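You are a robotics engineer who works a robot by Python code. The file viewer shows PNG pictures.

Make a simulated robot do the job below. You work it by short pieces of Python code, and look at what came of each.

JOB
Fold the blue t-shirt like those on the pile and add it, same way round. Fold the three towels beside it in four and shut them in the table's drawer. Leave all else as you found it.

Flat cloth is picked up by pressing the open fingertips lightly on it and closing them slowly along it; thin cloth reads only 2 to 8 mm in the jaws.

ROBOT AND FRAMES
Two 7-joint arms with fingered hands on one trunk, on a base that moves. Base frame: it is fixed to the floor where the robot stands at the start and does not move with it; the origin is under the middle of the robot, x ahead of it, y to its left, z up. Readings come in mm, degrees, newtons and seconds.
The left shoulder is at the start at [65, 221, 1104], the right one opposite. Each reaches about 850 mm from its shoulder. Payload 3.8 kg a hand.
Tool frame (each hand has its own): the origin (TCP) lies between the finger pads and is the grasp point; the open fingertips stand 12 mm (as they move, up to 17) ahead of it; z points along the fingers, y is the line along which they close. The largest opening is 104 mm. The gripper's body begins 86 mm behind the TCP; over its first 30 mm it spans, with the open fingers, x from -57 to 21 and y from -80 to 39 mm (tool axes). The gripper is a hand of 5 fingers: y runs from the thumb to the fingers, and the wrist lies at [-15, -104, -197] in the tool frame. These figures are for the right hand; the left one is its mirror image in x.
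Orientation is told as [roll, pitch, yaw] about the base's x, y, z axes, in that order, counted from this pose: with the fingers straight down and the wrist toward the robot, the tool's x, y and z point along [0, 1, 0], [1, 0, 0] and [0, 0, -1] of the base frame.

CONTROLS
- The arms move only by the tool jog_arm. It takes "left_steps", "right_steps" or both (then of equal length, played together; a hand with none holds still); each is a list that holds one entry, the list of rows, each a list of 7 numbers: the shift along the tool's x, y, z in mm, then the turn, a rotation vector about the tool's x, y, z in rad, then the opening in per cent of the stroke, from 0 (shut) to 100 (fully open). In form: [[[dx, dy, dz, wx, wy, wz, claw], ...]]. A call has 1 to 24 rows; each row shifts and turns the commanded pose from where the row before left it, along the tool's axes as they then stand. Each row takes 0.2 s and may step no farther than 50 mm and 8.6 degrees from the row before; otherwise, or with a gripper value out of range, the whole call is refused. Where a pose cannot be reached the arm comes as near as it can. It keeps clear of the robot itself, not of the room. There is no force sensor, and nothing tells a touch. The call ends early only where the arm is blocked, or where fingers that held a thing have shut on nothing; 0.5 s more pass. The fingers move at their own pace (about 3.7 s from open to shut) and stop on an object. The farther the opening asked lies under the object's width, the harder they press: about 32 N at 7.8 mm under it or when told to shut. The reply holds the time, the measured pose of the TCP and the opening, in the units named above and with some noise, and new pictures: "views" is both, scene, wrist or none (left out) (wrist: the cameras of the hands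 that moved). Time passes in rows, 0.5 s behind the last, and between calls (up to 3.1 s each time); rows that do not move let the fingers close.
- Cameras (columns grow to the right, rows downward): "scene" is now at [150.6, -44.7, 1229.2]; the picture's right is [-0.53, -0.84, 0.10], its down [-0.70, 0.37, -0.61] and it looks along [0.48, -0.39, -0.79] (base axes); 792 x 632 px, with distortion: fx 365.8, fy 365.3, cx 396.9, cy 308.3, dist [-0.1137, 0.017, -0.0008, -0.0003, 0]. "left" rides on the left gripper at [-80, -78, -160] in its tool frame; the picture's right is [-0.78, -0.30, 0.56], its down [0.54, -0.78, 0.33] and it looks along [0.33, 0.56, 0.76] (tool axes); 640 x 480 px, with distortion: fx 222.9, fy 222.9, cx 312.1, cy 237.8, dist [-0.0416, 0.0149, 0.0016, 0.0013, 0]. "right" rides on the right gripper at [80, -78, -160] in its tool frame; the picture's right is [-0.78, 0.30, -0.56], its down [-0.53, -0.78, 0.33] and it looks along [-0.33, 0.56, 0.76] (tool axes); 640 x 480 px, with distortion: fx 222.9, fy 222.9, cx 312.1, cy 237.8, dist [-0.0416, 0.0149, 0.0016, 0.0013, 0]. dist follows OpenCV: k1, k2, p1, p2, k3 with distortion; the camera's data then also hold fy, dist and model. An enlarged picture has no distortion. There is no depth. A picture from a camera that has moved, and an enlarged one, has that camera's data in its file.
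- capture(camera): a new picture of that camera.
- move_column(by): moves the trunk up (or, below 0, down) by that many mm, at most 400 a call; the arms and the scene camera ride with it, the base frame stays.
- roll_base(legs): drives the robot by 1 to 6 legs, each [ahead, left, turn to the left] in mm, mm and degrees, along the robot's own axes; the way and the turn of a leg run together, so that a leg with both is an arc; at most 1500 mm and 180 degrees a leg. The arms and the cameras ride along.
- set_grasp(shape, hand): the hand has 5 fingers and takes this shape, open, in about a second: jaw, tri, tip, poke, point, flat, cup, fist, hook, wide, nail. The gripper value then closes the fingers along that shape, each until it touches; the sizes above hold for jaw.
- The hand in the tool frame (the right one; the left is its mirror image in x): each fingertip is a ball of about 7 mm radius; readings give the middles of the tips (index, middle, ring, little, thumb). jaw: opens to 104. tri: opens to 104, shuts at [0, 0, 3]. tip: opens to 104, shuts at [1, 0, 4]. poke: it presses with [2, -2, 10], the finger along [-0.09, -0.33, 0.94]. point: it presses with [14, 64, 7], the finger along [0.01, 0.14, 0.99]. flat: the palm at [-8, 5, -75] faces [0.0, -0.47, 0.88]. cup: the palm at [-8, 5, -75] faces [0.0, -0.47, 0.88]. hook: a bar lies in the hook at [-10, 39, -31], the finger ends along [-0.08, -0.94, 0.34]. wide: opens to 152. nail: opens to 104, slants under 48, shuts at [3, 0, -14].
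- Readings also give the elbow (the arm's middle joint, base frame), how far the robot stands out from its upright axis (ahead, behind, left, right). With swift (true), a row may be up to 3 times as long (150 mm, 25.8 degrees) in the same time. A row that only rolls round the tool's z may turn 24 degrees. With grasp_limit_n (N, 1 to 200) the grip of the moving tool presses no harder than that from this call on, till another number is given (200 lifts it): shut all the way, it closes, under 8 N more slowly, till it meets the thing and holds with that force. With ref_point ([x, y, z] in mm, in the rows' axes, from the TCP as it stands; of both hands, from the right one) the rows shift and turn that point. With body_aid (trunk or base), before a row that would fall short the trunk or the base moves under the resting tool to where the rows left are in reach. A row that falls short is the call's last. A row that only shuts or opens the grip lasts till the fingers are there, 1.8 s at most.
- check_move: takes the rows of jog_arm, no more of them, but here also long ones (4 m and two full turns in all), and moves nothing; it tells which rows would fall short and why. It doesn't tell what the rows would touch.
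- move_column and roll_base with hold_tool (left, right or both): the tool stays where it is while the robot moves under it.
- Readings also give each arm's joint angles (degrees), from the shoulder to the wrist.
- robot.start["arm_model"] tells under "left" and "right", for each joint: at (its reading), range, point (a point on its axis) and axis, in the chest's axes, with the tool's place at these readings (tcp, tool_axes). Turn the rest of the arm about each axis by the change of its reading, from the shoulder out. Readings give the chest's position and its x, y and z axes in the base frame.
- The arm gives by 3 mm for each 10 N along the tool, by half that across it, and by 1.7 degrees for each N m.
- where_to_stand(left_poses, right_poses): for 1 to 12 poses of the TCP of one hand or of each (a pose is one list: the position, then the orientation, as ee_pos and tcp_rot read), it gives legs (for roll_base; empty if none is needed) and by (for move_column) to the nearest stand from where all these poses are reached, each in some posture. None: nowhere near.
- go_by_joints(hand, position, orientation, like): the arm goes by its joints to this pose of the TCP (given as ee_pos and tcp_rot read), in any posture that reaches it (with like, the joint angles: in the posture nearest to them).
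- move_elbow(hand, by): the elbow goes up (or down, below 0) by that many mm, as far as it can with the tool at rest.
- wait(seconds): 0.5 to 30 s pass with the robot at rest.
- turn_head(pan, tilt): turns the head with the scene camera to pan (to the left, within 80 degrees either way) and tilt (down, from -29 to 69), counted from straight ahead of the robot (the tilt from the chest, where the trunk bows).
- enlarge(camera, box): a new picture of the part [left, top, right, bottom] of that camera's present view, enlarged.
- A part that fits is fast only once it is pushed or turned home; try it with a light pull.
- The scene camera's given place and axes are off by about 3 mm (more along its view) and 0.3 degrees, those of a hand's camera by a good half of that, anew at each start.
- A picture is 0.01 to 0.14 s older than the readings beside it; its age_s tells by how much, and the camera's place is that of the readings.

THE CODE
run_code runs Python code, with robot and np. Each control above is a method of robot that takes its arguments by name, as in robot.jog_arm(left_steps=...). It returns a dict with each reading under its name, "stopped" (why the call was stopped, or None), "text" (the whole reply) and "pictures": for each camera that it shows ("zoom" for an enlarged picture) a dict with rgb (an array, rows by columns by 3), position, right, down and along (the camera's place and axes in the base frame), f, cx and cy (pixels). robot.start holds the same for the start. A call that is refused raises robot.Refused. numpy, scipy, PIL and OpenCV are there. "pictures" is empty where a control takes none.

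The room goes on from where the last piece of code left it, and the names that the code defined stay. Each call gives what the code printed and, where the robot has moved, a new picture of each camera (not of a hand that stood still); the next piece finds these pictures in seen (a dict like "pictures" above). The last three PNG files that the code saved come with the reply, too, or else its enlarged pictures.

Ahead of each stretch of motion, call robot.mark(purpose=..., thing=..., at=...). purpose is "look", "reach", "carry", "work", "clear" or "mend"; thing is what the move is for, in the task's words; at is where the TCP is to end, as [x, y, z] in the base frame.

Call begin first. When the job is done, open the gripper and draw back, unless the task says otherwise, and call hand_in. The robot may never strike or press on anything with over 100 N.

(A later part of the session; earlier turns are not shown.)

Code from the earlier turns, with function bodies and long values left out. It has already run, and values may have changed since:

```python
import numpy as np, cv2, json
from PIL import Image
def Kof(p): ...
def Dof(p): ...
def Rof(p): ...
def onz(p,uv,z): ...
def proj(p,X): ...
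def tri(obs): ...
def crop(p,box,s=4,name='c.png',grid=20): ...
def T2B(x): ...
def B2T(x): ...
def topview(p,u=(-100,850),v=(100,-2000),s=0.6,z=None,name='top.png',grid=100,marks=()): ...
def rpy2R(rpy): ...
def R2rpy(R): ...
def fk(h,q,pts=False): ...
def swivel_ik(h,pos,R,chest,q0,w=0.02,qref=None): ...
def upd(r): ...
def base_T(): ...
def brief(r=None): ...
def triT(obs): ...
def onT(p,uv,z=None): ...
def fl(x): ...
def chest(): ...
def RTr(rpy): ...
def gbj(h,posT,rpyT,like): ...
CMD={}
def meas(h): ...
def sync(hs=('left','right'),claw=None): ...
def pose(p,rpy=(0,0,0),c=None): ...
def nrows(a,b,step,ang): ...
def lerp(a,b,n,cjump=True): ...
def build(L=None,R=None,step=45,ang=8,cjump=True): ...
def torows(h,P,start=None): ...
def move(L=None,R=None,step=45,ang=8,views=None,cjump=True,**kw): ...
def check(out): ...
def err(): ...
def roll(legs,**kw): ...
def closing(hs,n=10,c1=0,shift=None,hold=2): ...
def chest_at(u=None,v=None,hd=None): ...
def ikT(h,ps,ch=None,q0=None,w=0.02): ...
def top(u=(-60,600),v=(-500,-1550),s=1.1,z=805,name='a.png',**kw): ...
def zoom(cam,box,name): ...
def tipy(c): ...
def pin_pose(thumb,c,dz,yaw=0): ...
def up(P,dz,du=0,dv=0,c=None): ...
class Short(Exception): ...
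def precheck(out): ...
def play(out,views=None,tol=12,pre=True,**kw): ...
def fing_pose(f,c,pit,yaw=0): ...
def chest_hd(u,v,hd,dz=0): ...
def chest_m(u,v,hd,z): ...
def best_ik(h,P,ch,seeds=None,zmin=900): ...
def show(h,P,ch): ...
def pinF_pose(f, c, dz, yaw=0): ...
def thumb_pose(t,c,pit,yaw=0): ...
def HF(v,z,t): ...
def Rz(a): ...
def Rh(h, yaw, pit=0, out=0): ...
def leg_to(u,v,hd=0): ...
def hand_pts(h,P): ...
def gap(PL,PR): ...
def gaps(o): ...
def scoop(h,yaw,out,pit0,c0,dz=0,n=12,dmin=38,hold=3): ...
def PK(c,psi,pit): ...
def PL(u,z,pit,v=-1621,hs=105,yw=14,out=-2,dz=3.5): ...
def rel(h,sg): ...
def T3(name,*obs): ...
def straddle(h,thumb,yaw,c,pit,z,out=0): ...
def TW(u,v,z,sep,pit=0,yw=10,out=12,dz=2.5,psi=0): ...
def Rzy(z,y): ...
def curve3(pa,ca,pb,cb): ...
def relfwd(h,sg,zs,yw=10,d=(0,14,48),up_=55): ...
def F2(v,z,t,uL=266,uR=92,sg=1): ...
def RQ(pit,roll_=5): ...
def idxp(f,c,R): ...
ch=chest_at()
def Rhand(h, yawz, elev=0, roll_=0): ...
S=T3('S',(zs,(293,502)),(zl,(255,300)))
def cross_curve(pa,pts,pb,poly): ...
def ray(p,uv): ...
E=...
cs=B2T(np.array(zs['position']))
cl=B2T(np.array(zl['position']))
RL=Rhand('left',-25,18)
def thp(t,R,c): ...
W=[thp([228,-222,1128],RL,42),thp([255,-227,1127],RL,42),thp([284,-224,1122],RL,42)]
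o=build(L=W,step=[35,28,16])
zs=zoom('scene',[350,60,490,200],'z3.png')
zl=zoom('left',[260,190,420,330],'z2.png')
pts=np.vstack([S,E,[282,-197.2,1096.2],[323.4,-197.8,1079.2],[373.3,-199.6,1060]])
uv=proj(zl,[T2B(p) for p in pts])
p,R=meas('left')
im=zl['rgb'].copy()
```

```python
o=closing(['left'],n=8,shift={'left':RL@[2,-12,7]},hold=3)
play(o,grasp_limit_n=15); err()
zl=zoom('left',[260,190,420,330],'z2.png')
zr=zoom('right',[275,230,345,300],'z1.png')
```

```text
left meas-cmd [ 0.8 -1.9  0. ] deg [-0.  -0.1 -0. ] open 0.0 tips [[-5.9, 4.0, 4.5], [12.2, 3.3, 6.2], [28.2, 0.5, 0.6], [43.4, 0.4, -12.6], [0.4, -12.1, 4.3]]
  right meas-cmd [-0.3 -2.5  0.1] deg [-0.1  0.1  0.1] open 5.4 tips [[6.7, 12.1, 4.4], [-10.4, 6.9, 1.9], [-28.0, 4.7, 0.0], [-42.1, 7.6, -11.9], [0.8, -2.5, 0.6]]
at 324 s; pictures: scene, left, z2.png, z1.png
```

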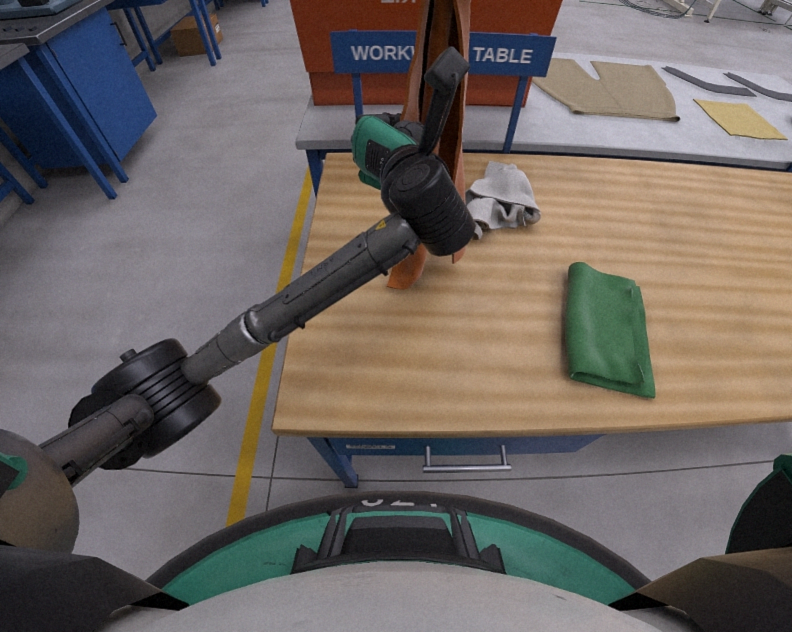

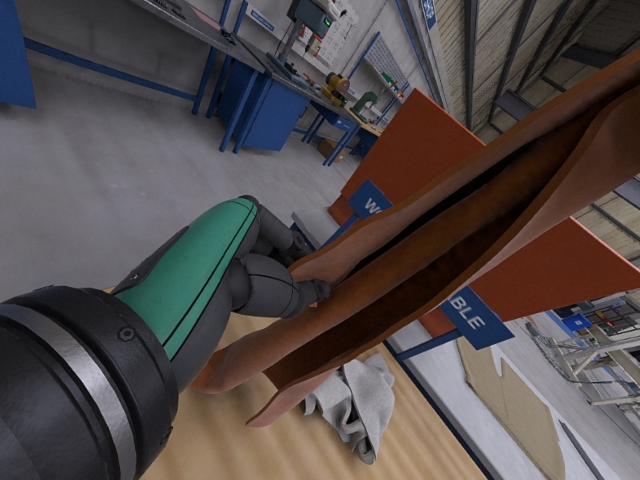

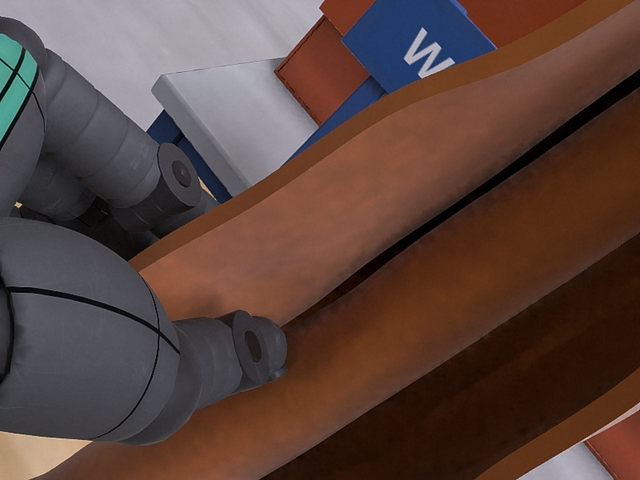

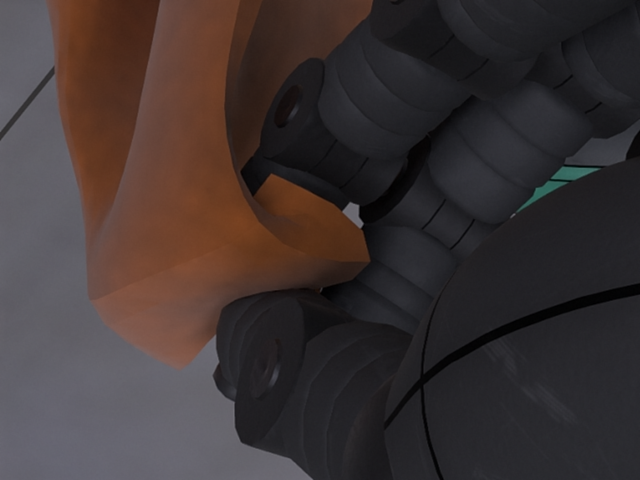

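```python
def TO(u,z,vc=-190,sep=222,pl=-15,pr=62,yr=-88,dzl=0,dul=8):
    return pose([u+dul,vc+sep/2,z+dzl],Rh('left',-8,pl,10),0),pose([u,vc-sep/2,z],Rh('right',yr,pr),0)
ch=chest_at()
for a in [dict(u=100,z=1345,pl=0),dict(u=120,z=1345,pl=-10),dict(u=120,z=1345,pl=-10,yr=-75),dict(u=220,z=1215),dict(u=370,z=1058,pl=-20),dict(u=370,z=1058,pl=-20,yr=-80),dict(u=250,z=940,pl=-30),dict(u=150,z=845,pl=-35,pr=50),dict(u=150,z=845,pl=-35,pr=50,yr=-75)]:
    L,R=TO(**a); print(a); show('left',L,ch); show('right',R,ch)
```

```text
{'u': 100, 'z': 1345, 'pl': 0}
   left [ 108.  -79. 1345.] [-10.   0.  -8.] margin 20 q [126.  54. -70. 115. 101. -95.  62.] elb [ -73.  245. 1355.]
   right [ 100. -301. 1345.] [  0.  62. -88.] margin 19 q [138.  57. -93. 103. 139. -96. 146.] elb [ -99. -644. 1369.]
{'u': 120, 'z': 1345, 'pl': -10}
   left [ 128.  -79. 1345.] [-10. -10.  -8.] margin 24 q [122.  57. -67. 120.  92. -90.  62.] elb [ -78.  256. 1339.]
   right [ 120. -301. 1345.] [  0.  62. -88.] margin 19 q [137.  55. -95.  99. 138. -96. 144.] elb [ -91. -636. 1373.]
{'u': 120, 'z': 1345, 'pl': -10, 'yr': -75}
   left [ 128.  -79. 1345.] [-10. -10.  -8.] margin 24 q [122.  57. -67. 120.  92. -90.  62.] elb [ -78.  256. 1339.]
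   right [ 120. -301. 1345.] [  0.  62. -75.] margin 14 q [ 132.   51.  -91.   93.  139. -101.  131.] elb [ -70. -624. 1370.]
{'u': 220, 'z': 1215}
   left [ 228.  -79. 1215.] [-10. -15.  -8.] margin 20 q [107.  61. -80. 124.  68. -68.  63.] elb [ -70.  267. 1285.]
   right [ 220. -301. 1215.] [  0.  62. -88.] margin 24 q [106.  51. -81.  93. 118. -91. 136.] elb [ -31. -624. 1292.]
{'u': 370, 'z': 1058, 'pl': -20}
   left [ 378.  -79. 1058.] [-10. -20.  -8.] margin 48 q [ 68.  44. -63.  96.  40. -51.  50.] elb [ -20.  209. 1154.]
   right [ 370. -301. 1058.] [  0.  62. -88.] margin 23 q [ 82.  24. -62.  48.  90. -92. 110.] elb [  44. -509. 1199.]
{'u': 370, 'z': 1058, 'pl': -20, 'yr': -80}
   left [ 378.  -79. 1058.] [-10. -20.  -8.] margin 48 q [ 68.  44. -63.  96.  40. -51.  50.] elb [ -20.  209. 1154.]
   right [ 370. -301. 1058.] [ -0.  62. -80.] margin 24 q [ 89.  19. -76.  35. 102. -91.  96.] elb [  53. -485. 1227.]
{'u': 250, 'z': 940, 'pl': -30}
   left [258. -79. 940.] [-10. -30.  -8.] margin 25 q [ 34.  55. -58. 119.  -6. -43.  78.] elb [-124.  252. 1087.]
   right [ 250. -301.  940.] [  0.  62. -88.] margin 32 q [ 52.  42. -52.  89.  81. -83. 123.] elb [ -44. -593. 1102.]
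{'u': 150, 'z': 845, 'pl': -35, 'pr': 50}
   left [158. -79. 845.] [-10. -35.  -8.] margin 24 q [  5.  54. -54. 120. -49. -39. 101.] elb [-210.  249. 1051.]
   right [ 150. -301.  845.] [ -0.  50. -88.] margin 33 q [ 34.  46. -51. 107.  61. -82. 135.] elb [-103. -610. 1062.]
{'u': 150, 'z': 845, 'pl': -35, 'pr': 50, 'yr': -75}
   left [158. -79. 845.] [-10. -35.  -8.] margin 24 q [  5.  54. -54. 120. -49. -39. 101.] elb [-210.  249. 1051.]
   right [ 150. -301.  845.] [  0.  50. -75.] margin 38 q [ 48.  49. -67. 103.  71. -77. 123.] elb [ -72. -617. 1099.]
at 324 s; pictures: none, as the robot has not moved
```

```python
Lf,Rf=TO(u=105,z=1350,pl=-8,pr=65,yr=-90)
L0=CMD['left']; Ls=lerp(L0,Lf,10,False)
WL=[pose([285,-135,1185],Ls[3][1],0),pose([225,-92,1282],Ls[6][1],0),Lf]
WR=[pose([280,-275,1345],Rh('right',-91,67),0),pose([217,-295,1350],Rh('right',-90,66),0),Rf]
o=build(L=WL,R=WR,step=[26,30,24],ang=8); print(len(o['left']),gaps(o),[round(np.linalg.norm(a[0]-b[0])) for a,b in zip(o['left'],o['right'])])
robot.mark(purpose='work',thing='orange towel',at=fl(T2B(Lf[0])))
play(o); brief()
```

```text
16 [109, 111, 117, 124, 131, 136, 144, 154, 166, 176, 175, 176, 177, 178, 180, 183] [210, 207, 206, 208, 213, 208, 206, 206, 209, 214, 214, 214, 215, 217, 219, 222]
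t 328.7 stopped None base(T) [-259.5 -198.8    0.2] chest z 1242.5
  left T [ 112.7  -81.  1351.4] rpyT [-10.1  -8.1  -8.1] open 0.0 q [ 101.   45.  -40.  119.   84. -108.   63.] elb [ -18.  220. 1294.]
  right T [ 104.  -302.5 1350.3] rpyT [ -0.2  65.1 -90.1] open 5.4 q [ 121.   57.  -73.  103.  133. -100.  153.] elb [ -75. -646. 1333.]
at 329 s; pictures: scene, right, left
```

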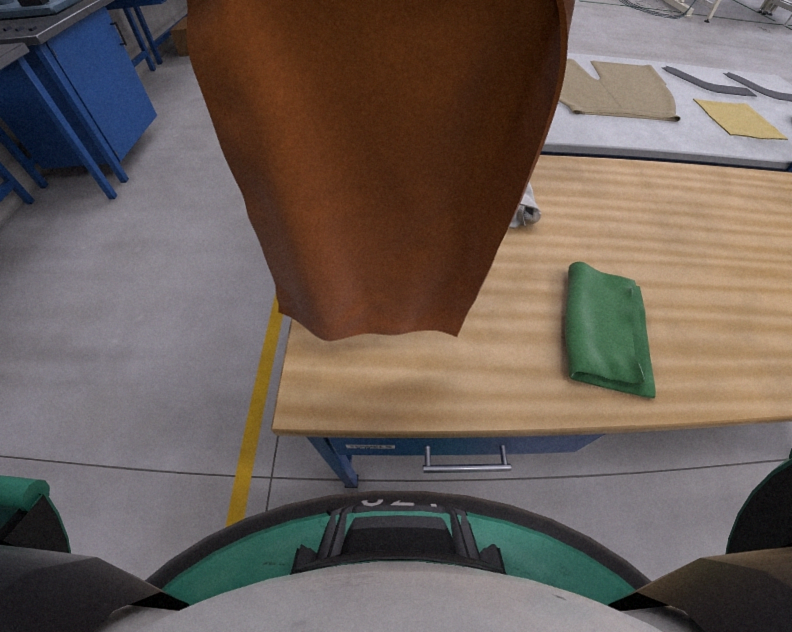

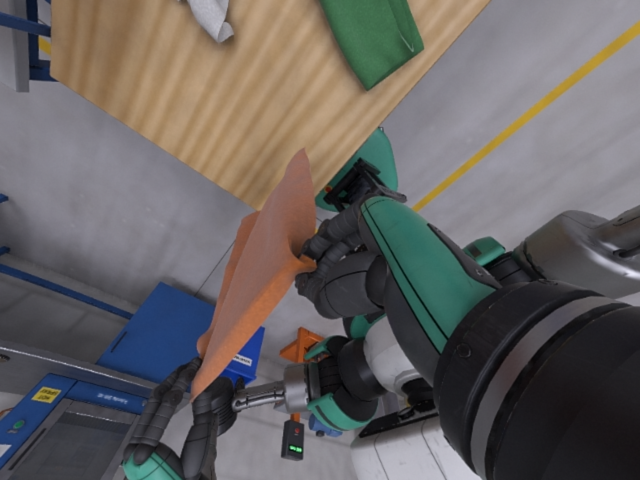

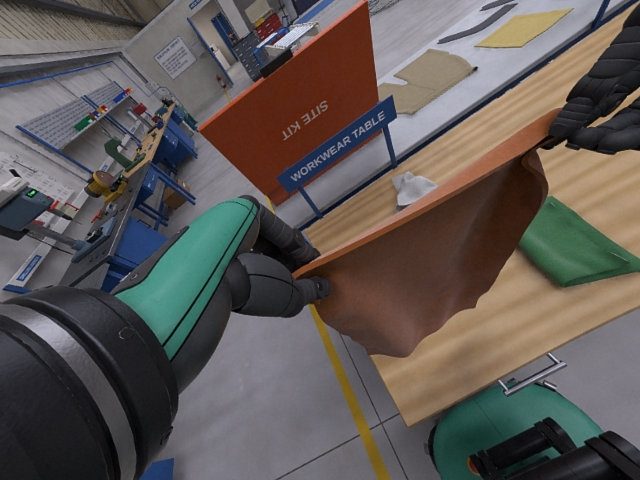

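```python
ps=robot.capture(camera='scene')['pictures']['scene']; pr=robot.capture(camera='right')['pictures']['right']; pl=robot.capture(camera='left')['pictures']['left']
zs=zoom('scene',[250,230,510,400],'z3.png')
zr=zoom('right',[180,130,360,400],'z1.png')
zl=zoom('left',[280,90,590,380],'z2.png')
```

```text
at 333 s; pictures: z3.png, z1.png, z2.png
```

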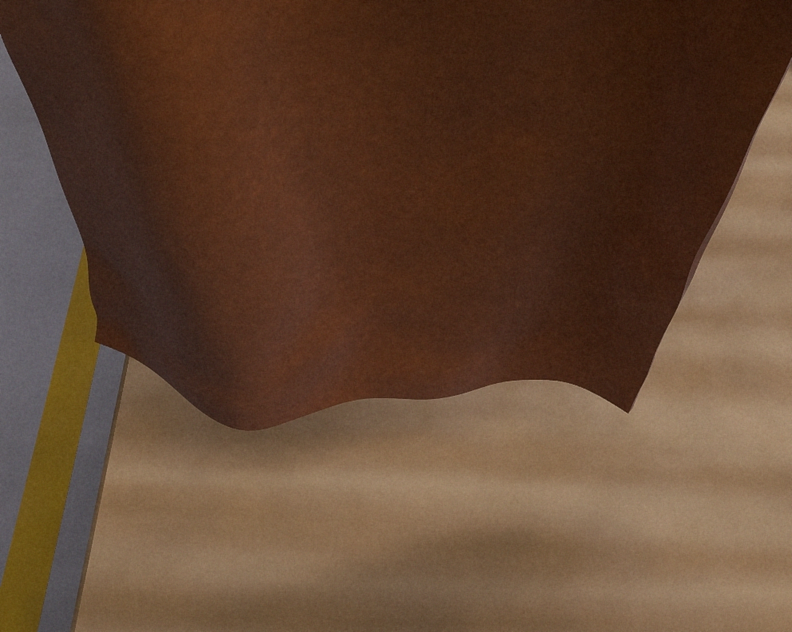

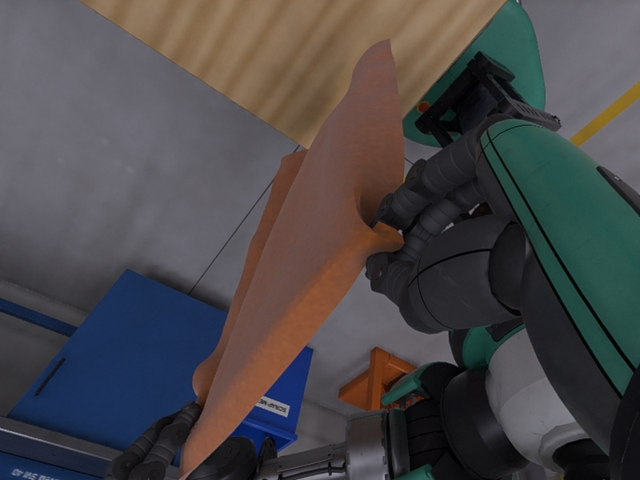

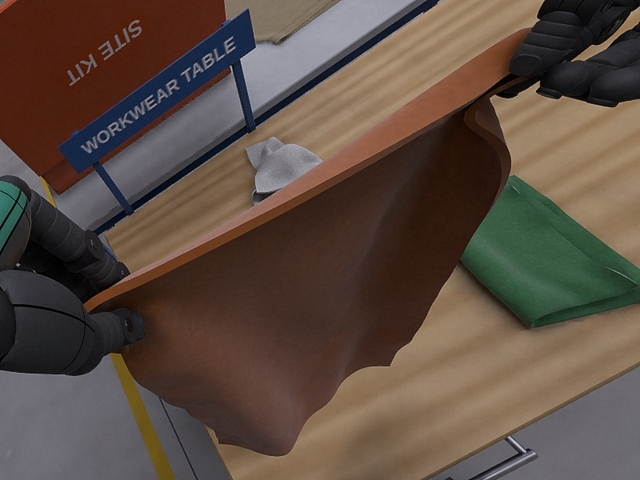

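```python
BR=T3('BR',(zs,(629,412)),(zr,(388,39)),(zl,(389,366)))
BL=T3('BL',(zs,(96,341)),(zr,(281,157)),(zl,(218,441)))
T3('bulge',(zs,(245,430)),(zl,(288,453)))
T3('dent',(zs,(550,380)),(zl,(355,370)))
```

```text
BR [ 115.2 -287.1  862.9] [1.5 5.3 4.3]
BL [139.8 -15.7 892.2] [3.9 6.5 7.3]
bulge [ 77.7 -99.6 910.8] [1.3 1.3]
dent [ 127.7 -247.4  872.1] [1.6 1.6]
at 333 s; pictures: none, as the robot has not moved
```

```python
pts=[(116,1326,-8,-22),(160,1285,-10,-28),(225,1226,-13,-28),(305,1146,-16,-28),(380,1068,-18,-28)]
W=[TO(u=u,z=z,pl=pl,pr=64,yr=-89,dzl=dz,dul=8,vc=-190,sep=224) for u,z,pl,dz in pts]
o=build(L=[w[0] for w in W],R=[w[1] for w in W],step=[28,32,32,34,30]); print(len(o['left']))
robot.mark(purpose='work',thing='orange towel',at=fl(T2B(W[-1][0][0])))
play(o); brief()
ps=top(u=(0,520),v=(30,-560),s=1.5,z=808,grid=50)
zs=zoom('scene',[260,120,540,400],'z3.png')
```

```text
16
t 336.7 stopped None base(T) [-259.5 -198.8    0.2] chest z 1242.8
  left T [ 388.   -79.  1040.2] rpyT [ -9.9 -18.   -8.2] open 0.0 q [ 67.  41. -63.  92.  42. -50.  47.] elb [ -15.  199. 1148.]
  right T [ 379.9 -302.7 1067.2] rpyT [  0.1  63.9 -88.7] open 5.4 q [ 93.  25. -87.  43. 114. -84. 106.] elb [  46. -511. 1240.]
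at 337 s; pictures: scene, right, left, a.png, z3.png
```

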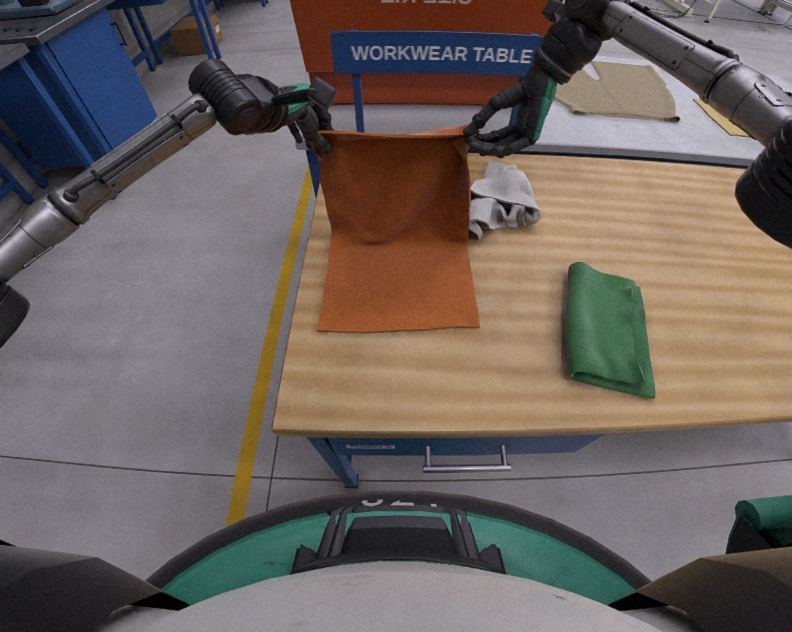

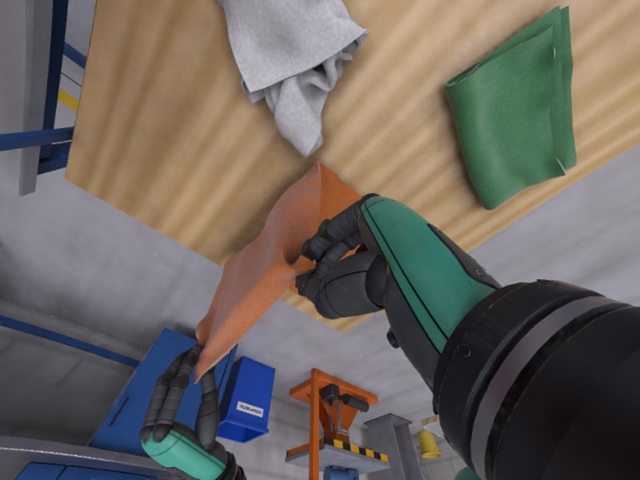

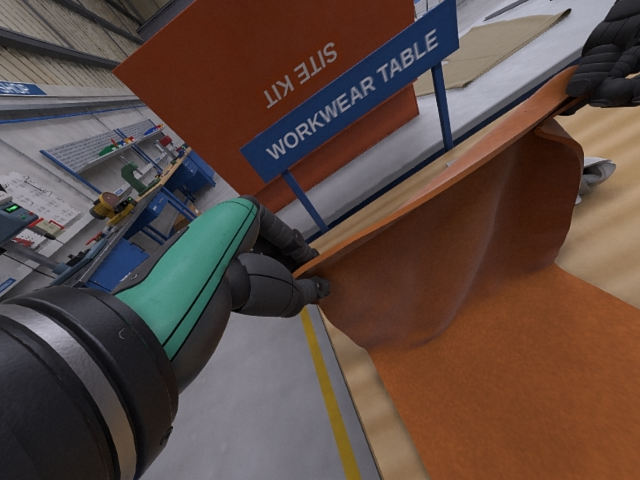

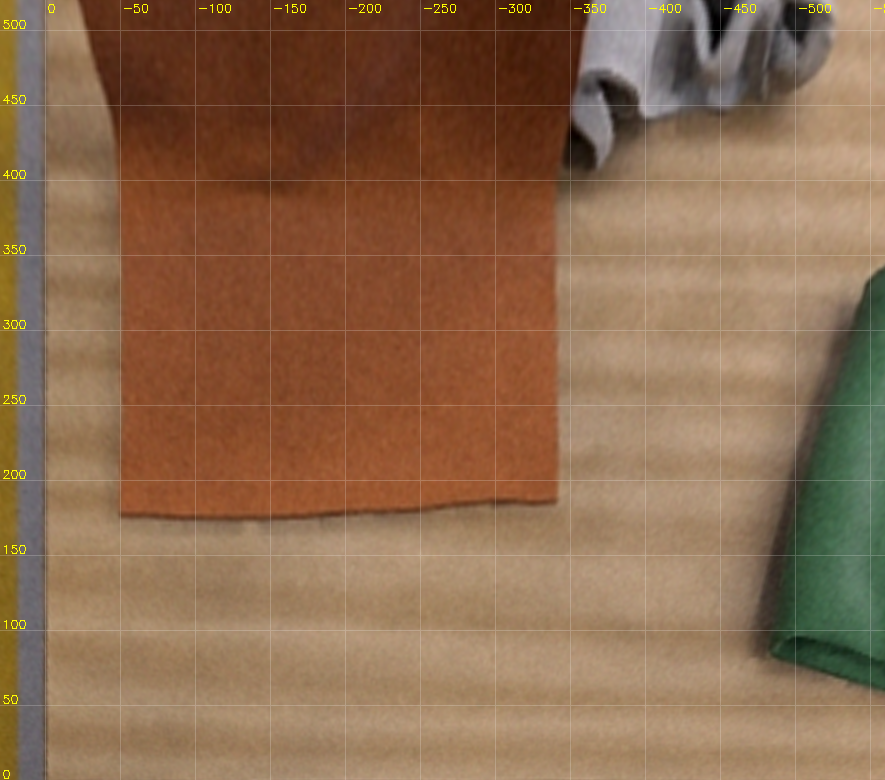

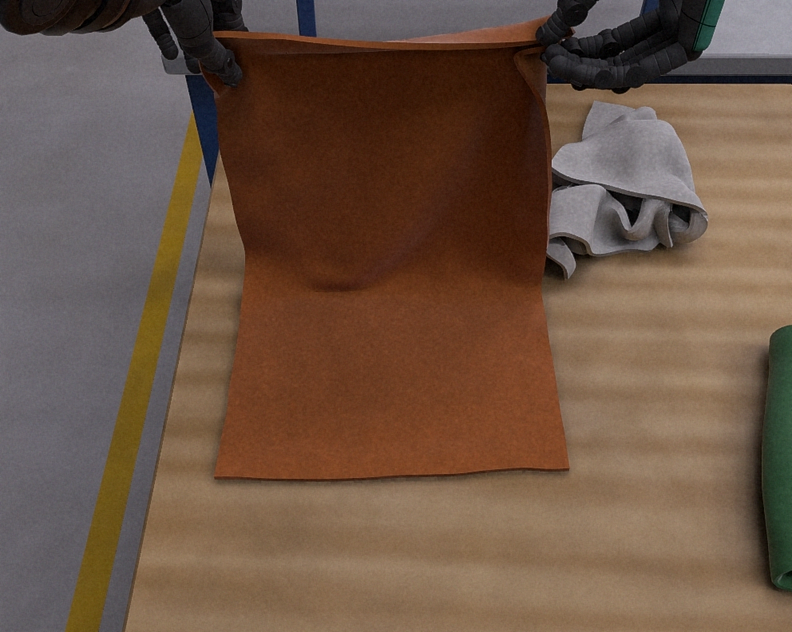

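```python
zs=zoom('scene',[295,100,505,180],'z3.png')
zr=zoom('right',[170,220,350,400],'z1.png')
zl=zoom('left',[270,220,390,320],'z2.png')
```

```text
at 338 s; pictures: z3.png, z1.png, z2.png
```

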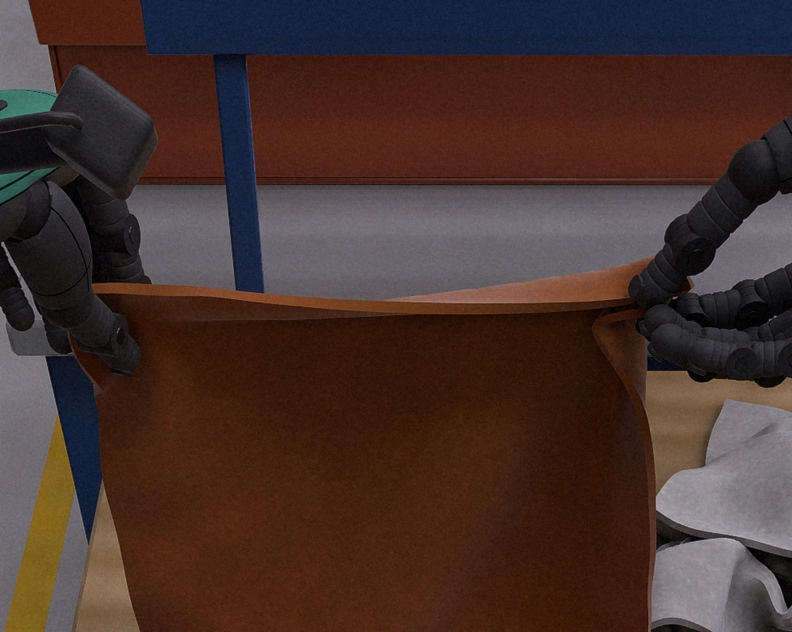

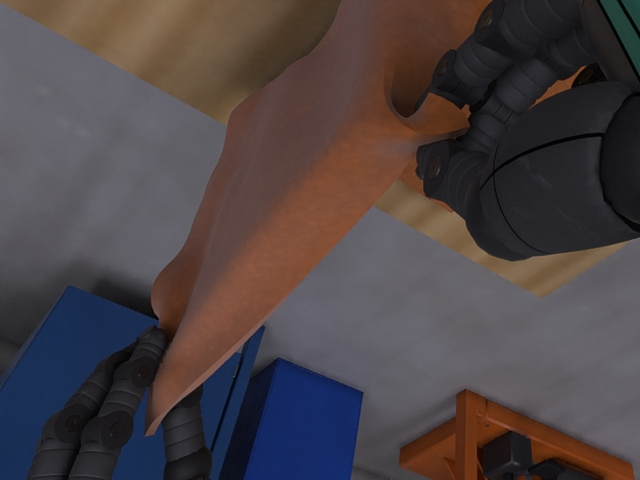

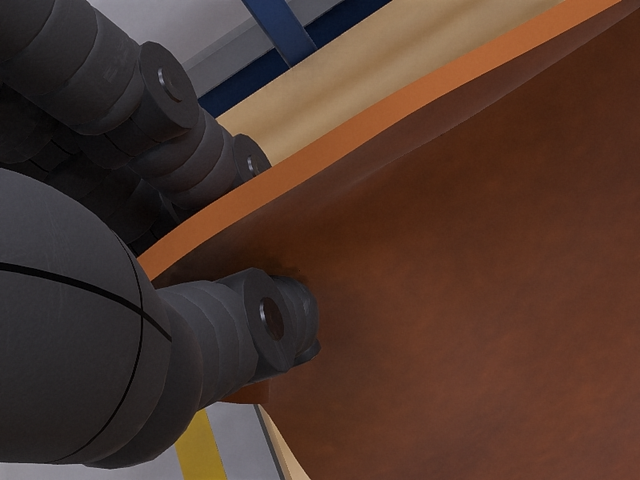

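```python
def TO2(uL,zL,uR,zR,pl,pr,vL=-78,vR=-304,yr=-89): return pose([uL,vL,zL],Rh('left',-8,pl,10),0),pose([uR,vR,zR],Rh('right',yr,pr),0)
W=[TO2(338,1005,328,1028,-24,63),TO2(280,942,265,960,-32,61,-77,-305),TO2(232,882,216,893,-40,58,-76,-306),TO2(205,843,190,850,-44,56,-76,-307)]
o=build(L=[w[0] for w in W],R=[w[1] for w in W],step=[32,32,28,18]); print(len(o['left']))
robot.mark(purpose='work',thing='orange towel',at=fl(T2B(W[-1][0][0])))
play(o); brief()
ps=top(u=(50,520),v=(30,-460),s=1.7,z=812,grid=50)
zs=zoom('scene',[280,200,520,380],'z3.png')
```

```text
12
t 340.9 stopped None base(T) [-259.5 -198.8    0.2] chest z 1243.4
  left T [202.7 -78.2 843.6] rpyT [ -9.9 -43.9  -8. ] open 0.0 q [  6.  48. -52. 109. -68. -35. 114.] elb [-203.  226. 1029.]
  right T [ 189.4 -306.8  850.4] rpyT [  0.4  56.3 -88.6] open 5.4 q [  77.   52. -102.   98.   91.  -54.  132.] elb [ -38. -627. 1179.]
at 341 s; pictures: scene, right, left, a.png, z3.png
```

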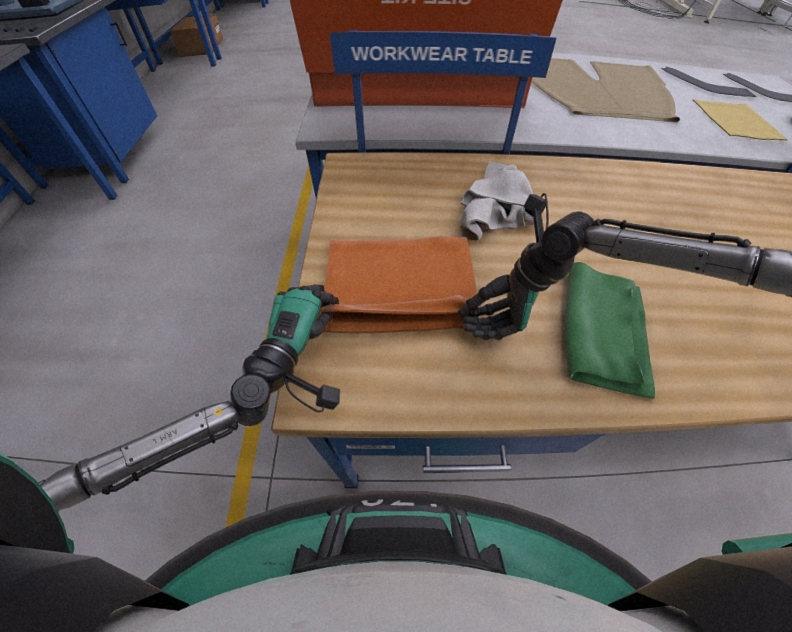

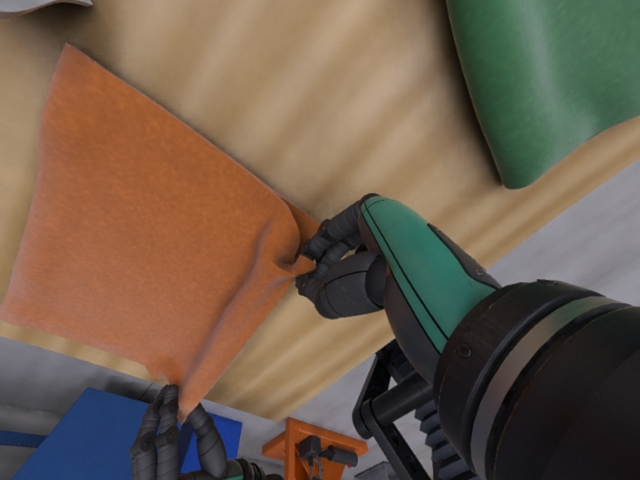

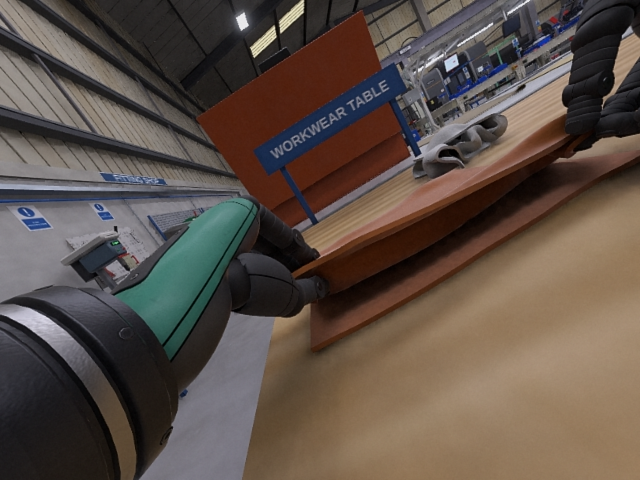

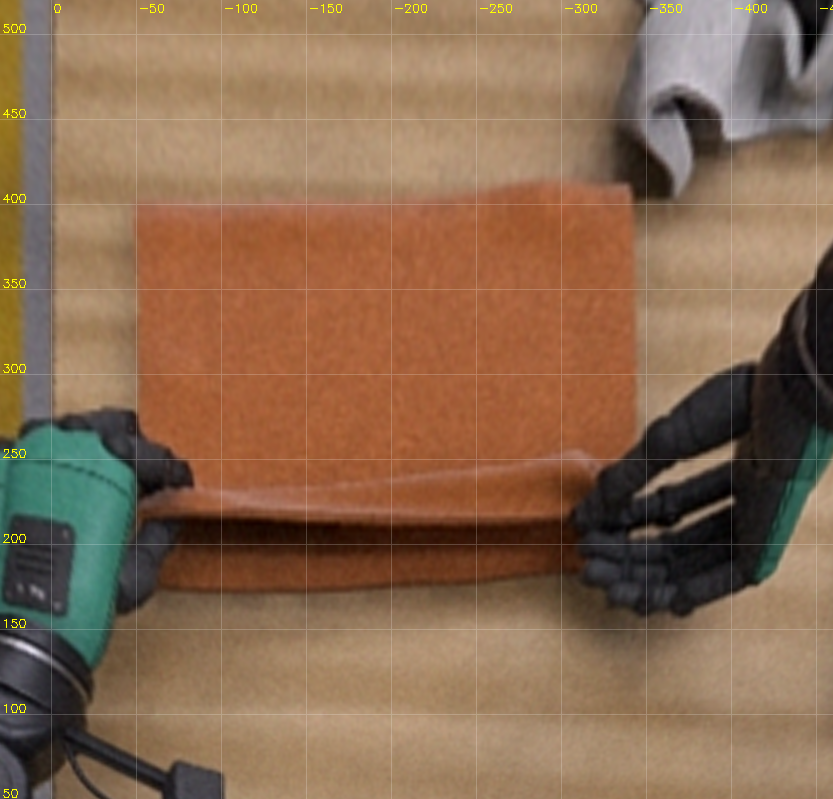

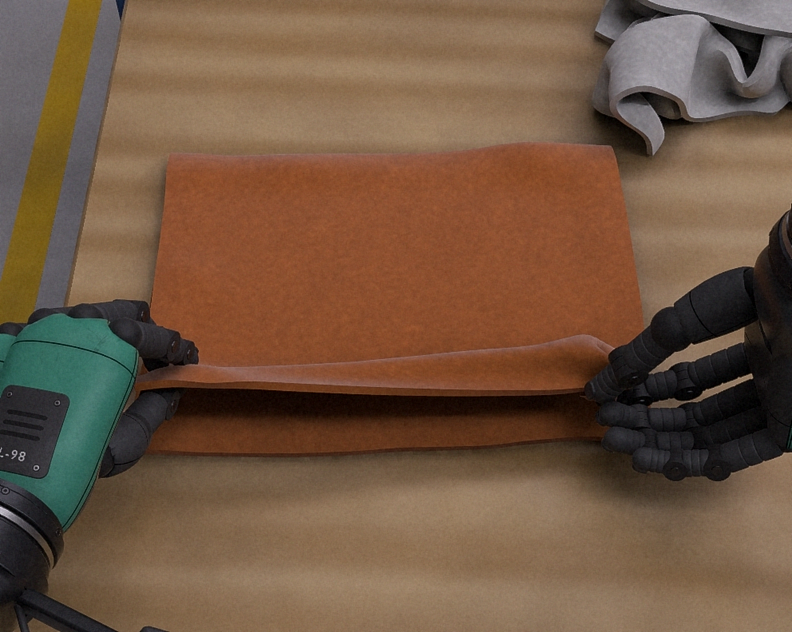

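```python
zr=zoom('right',[0,20,340,440],'z1.png')
zl=zoom('left',[280,100,620,370],'z2.png')
zs=zoom('scene',[410,215,510,345],'z3.png')
```

```text
at 341 s; pictures: z1.png, z2.png, z3.png
```

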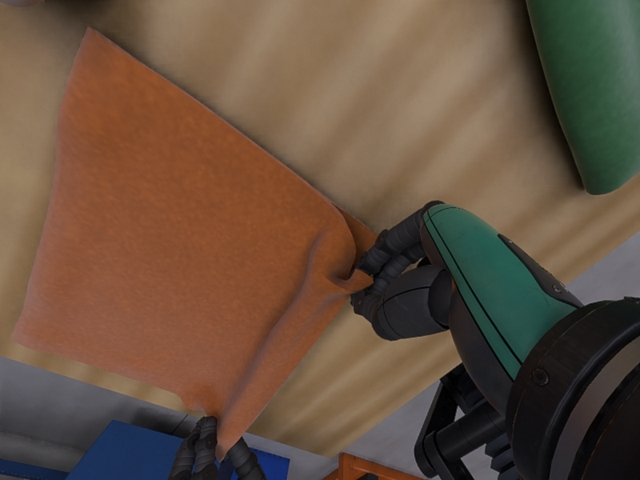

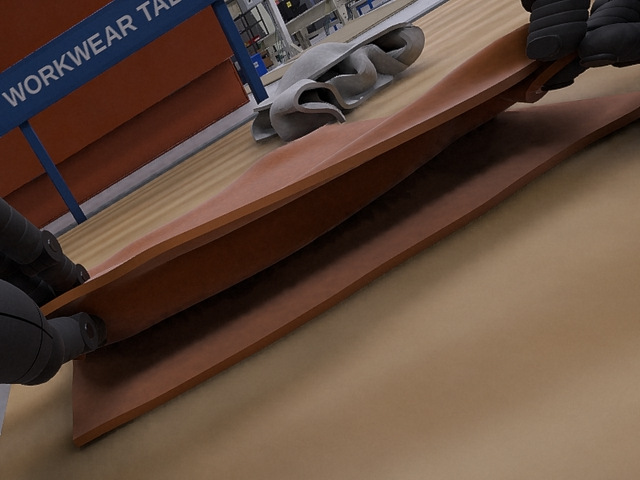

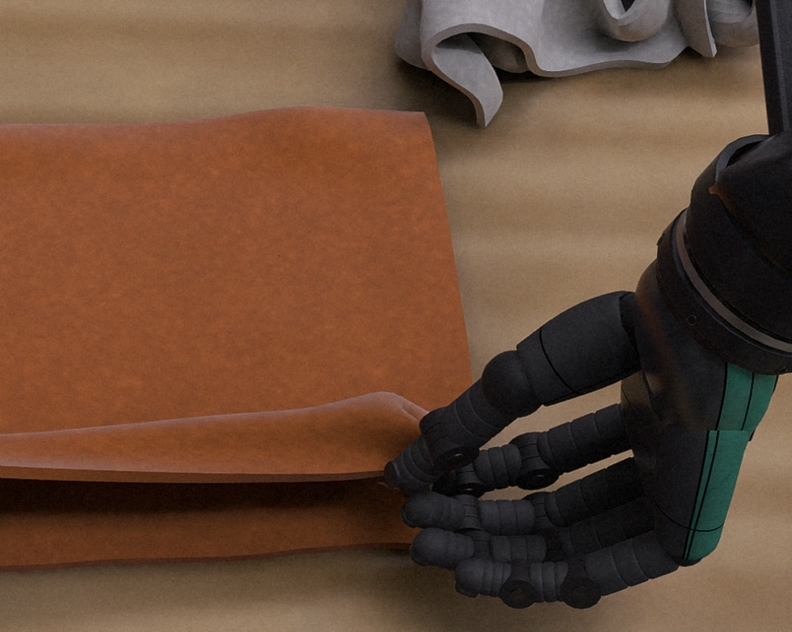

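```python
T3('fold R',(zr,(88,27)),(zs,(424,112)))
ps=robot.capture(camera='scene')['pictures']['scene']
T3('fold L',(zr,(14,340)),(ps,(330,240)))
print('near L',onT(zl,(74,440),810).round(), onT(zl,(80,446),805).round())
for uv in ((200,107),(300,178),(340,210),(354,245)): print(uv,onT(zr,uv,816).round())
print('bottom edge R',onT(zr,(375,233),810).round())
T3('hump',(zr,(320,235)),(zs,(385,393)))
```

```text
fold R [ 409.1 -339.5  816.3] [2.7 2.7]
fold L [399.3 -49.8 816.6] [2.5 2.5]
near L [169. -51. 810.] [171. -51. 805.]
(200, 107) [ 350. -340.  816.]
(300, 178) [ 277. -342.  816.]
(340, 210) [ 240. -341.  816.]
(354, 245) [ 212. -323.  816.]
bottom edge R [ 203. -341.  810.]
hump [ 243.1 -311.   820.9] [4.9 4.9]
at 341 s; pictures: none, as the robot has not moved
```

```python
W=[TO2(245,920,235,938,-34,60,-77,-305),TO2(318,997,310,1020,-26,63),TO2(388,1034,385,1060,-20,64),TO2(424,1019,424,1045,-20,64),TO2(424,1014,424,1040,-20,64),
   TO2(366,985,360,1008,-24,63),TO2(296,930,286,948,-32,61,-77,-305),TO2(240,876,226,888,-40,58,-76,-306),TO2(205,840,188,846,-44,56,-76,-307)]
o=build(L=[w[0] for w in W],R=[w[1] for w in W],step=[34,38,32,22,10,30,34,30,20]); print(len(o['left']))
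robot.mark(purpose='mend',thing='orange towel',at=fl(T2B(W[-1][0][0])))
play(o); brief()
ps=top(u=(50,520),v=(30,-460),s=1.7,z=814,grid=50)
zr=zoom('right',[0,20,340,440],'z1.png')
zl=zoom('left',[280,100,620,370],'z2.png')
```

```text
24
right hand would fall short: row 11 (row 11: the arm is stretched; short by 21.0 mm and 0.0 degrees; another posture of the arm reaches the last pose; with body_aid the robot looks for a place from which the rows are in reach)
left fingertips at the last pose, as now bent (base frame): [[749.0, -206.0, 843.0], [756.0, -191.0, 837.0], [763.0, -175.0, 837.0], [767.0, -157.0, 844.0], [743.0, -197.0, 833.0]]
right fingertips at the last pose, as now bent (base frame): [[643.0, -408.0, 833.0], [628.0, -399.0, 840.0], [612.0, -394.0, 842.0], [595.0, -399.0, 846.0], [640.0, -400.0, 848.0]]
Traceback (most recent call last):
  File "code143", line 5, in <module>
    play(o); brief()
    ~~~~^^^
  File "code33", line 11, in play
    if not ok: print(t); raise Short('precheck')
                         ^^^^^^^^^^^^^^^^^^^^^^^
Short: precheck
at 341 s; pictures: scene
```

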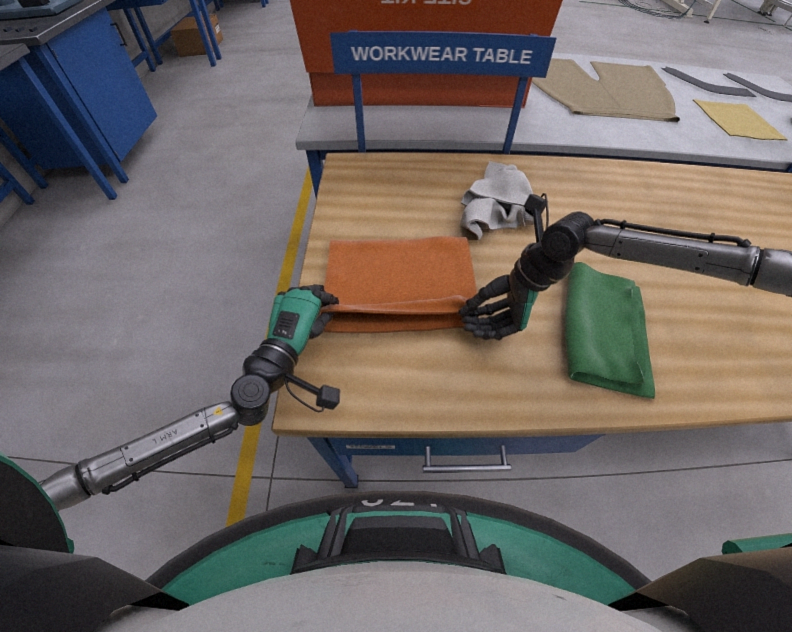

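```python
W=[TO2(245,920,235,938,-34,60,-77,-305,-91),TO2(318,997,310,1020,-26,63,yr=-96),TO2(388,1034,385,1060,-20,64,yr=-103),TO2(424,1019,424,1045,-20,64,yr=-107),TO2(424,1014,424,1040,-20,64,yr=-107),
   TO2(366,985,360,1008,-24,63,yr=-101),TO2(296,930,286,948,-32,61,-77,-305,-95),TO2(240,876,226,888,-40,58,-76,-306,-91),TO2(205,840,188,846,-44,56,-76,-307)]
show('right',W[3][1],chest_at())
o=build(L=[w[0] for w in W],R=[w[1] for w in W],step=[34,38,32,22,10,30,34,30,20]); print(len(o['left']))
play(o); brief()
ps=top(u=(50,520),v=(30,-460),s=1.7,z=814,grid=50)
zr=zoom('right',[0,20,340,440],'z1.png')
zl=zoom('left',[280,100,620,370],'z2.png')
```

```text
right [ 424. -304. 1045.] [  -0.   64. -107.] margin 28 q [ 77.  17. -47.  40.  73. -87. 122.] elb [  49. -478. 1183.]
24
t 346.2 stopped None base(T) [-259.5 -198.8    0.2] chest z 1243.3
  left T [202.2 -78.1 840.3] rpyT [-10.3 -43.9  -8. ] open 0.0 q [ -2.  42. -41. 109. -71. -28. 111.] elb [-231.  207. 1010.]
  right T [ 189.6 -307.6  846.4] rpyT [  0.4  56.  -88.9] open 5.4 q [  76.   52. -102.   98.   90.  -53.  132.] elb [ -37. -627. 1177.]
at 346 s; pictures: scene, right, left, a.png, z1.png, z2.png
```

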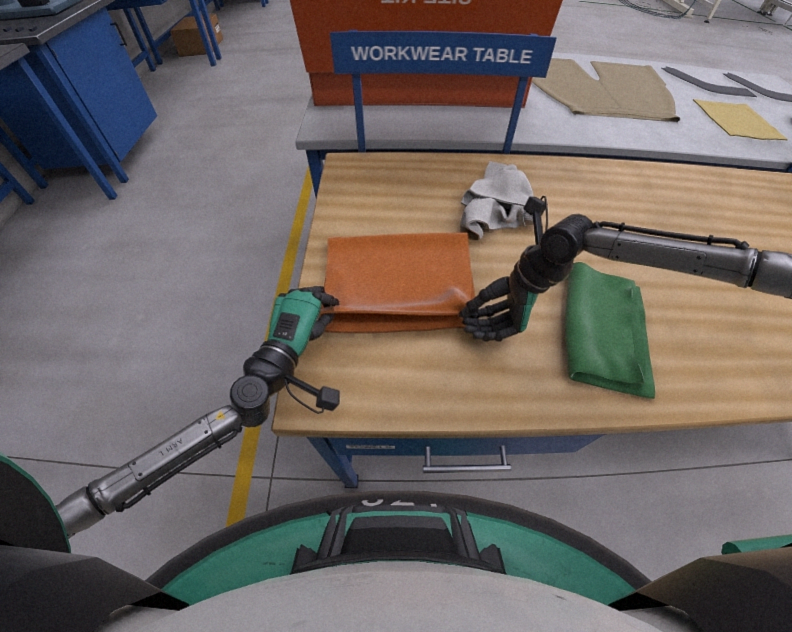

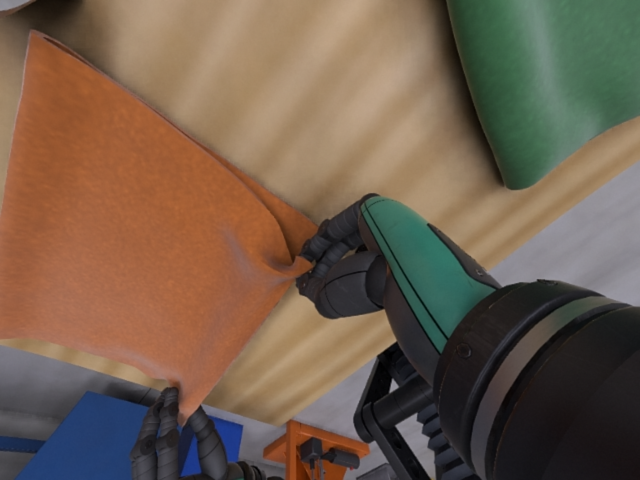

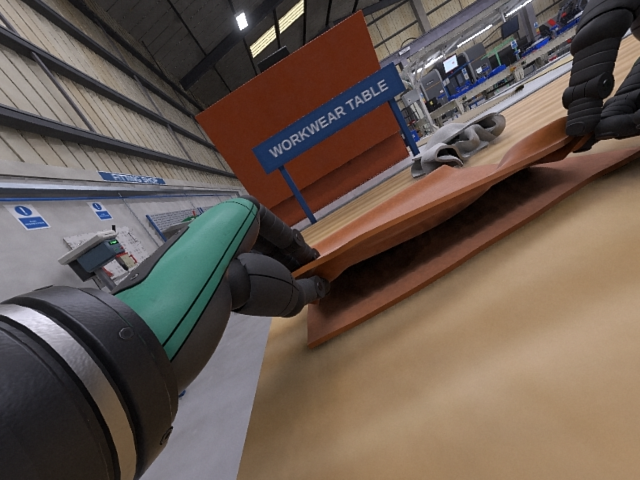

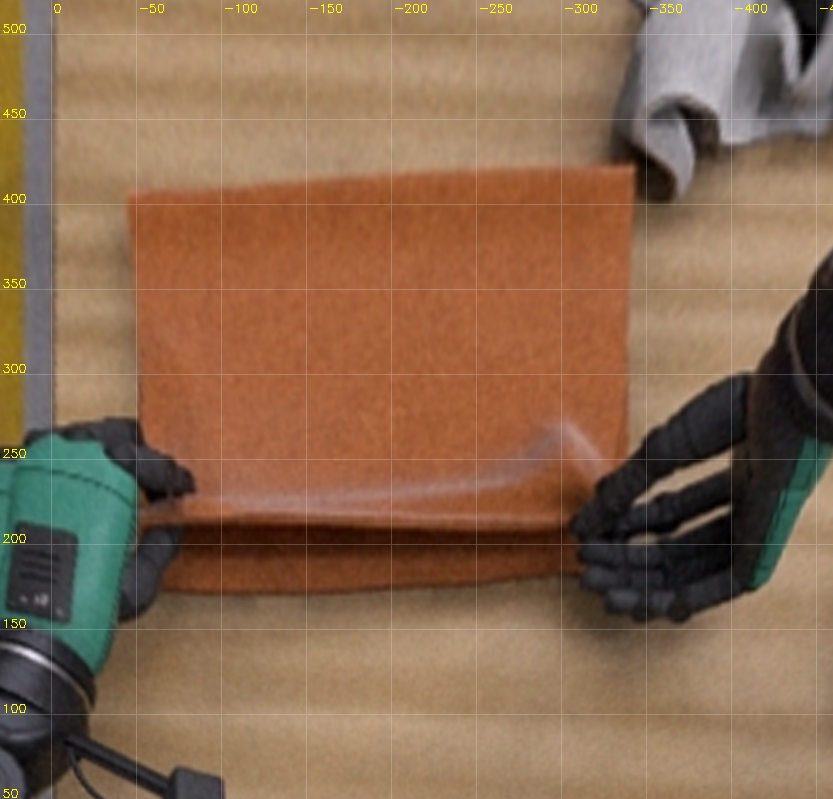

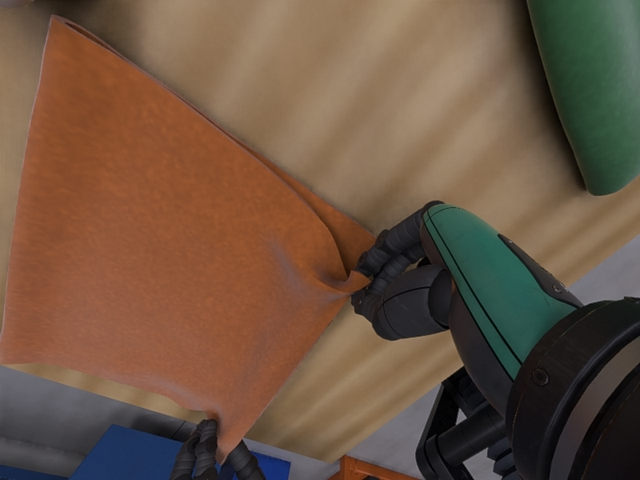

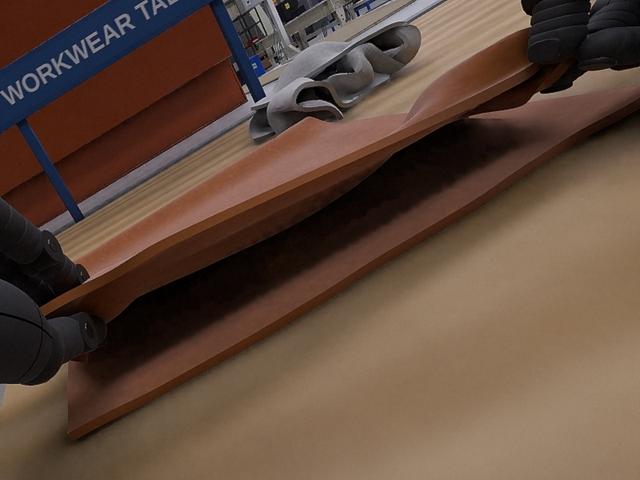

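```python
PL,PR=CMD['left'],CMD['right']
def keep(P,digit,c,d=(0,0,0),R=None):
    # pose with opening c that leaves the thumb (-1) or the fingers (+1) where they are, moved by d
    R=P[1] if R is None else R
    t=P[0]+P[1]@[0,digit*tipy(P[2]),3.5]+np.array(d,float)
    return (t-R@[0,digit*tipy(c),3.5],R,c)
L=[keep(PL,-1,14,(-2,0,-3)),keep(PL,-1,28,(-10,0,-4)),keep(PL,-1,30,(-52,3,-4)),pose([165,-55,905],Rh('left',-25,-32,6),42)]
R=[keep(PR,1,14,(0,-1,-3)),keep(PR,1,28,(-2,-8,-4)),keep(PR,1,30,(-14,-52,-3)),pose([160,-372,915],Rh('right',-65,38),42)]
robot.mark(purpose='clear',thing='orange towel',at=fl(T2B(L[-1][0])))
o=build(L=L,R=R,step=[4,6,14,26],ang=8,cjump=False); print(len(o['left']))
play(o); brief()
ps=top(u=(50,520),v=(30,-460),s=1.7,z=815,grid=50)
zs=zoom('scene',[290,210,510,370],'z3.png')
```

```text
12
t 349.8 stopped None base(T) [-259.5 -198.8    0.2] chest z 1242.7
  left T [164.5 -56.8 905.3] rpyT [ -6.  -32.2 -24.9] open 42.8 q [ 10.  69. -47. 127. -25. -23.  86.] elb [-198.  292. 1121.]
  right T [ 159.6 -373.6  914.8] rpyT [ -0.3  37.9 -65.2] open 42.8 q [  89.   58. -103.  109.   83.  -75.  117.] elb [ -53. -647. 1221.]
at 350 s; pictures: scene, right, left, a.png, z3.png
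```

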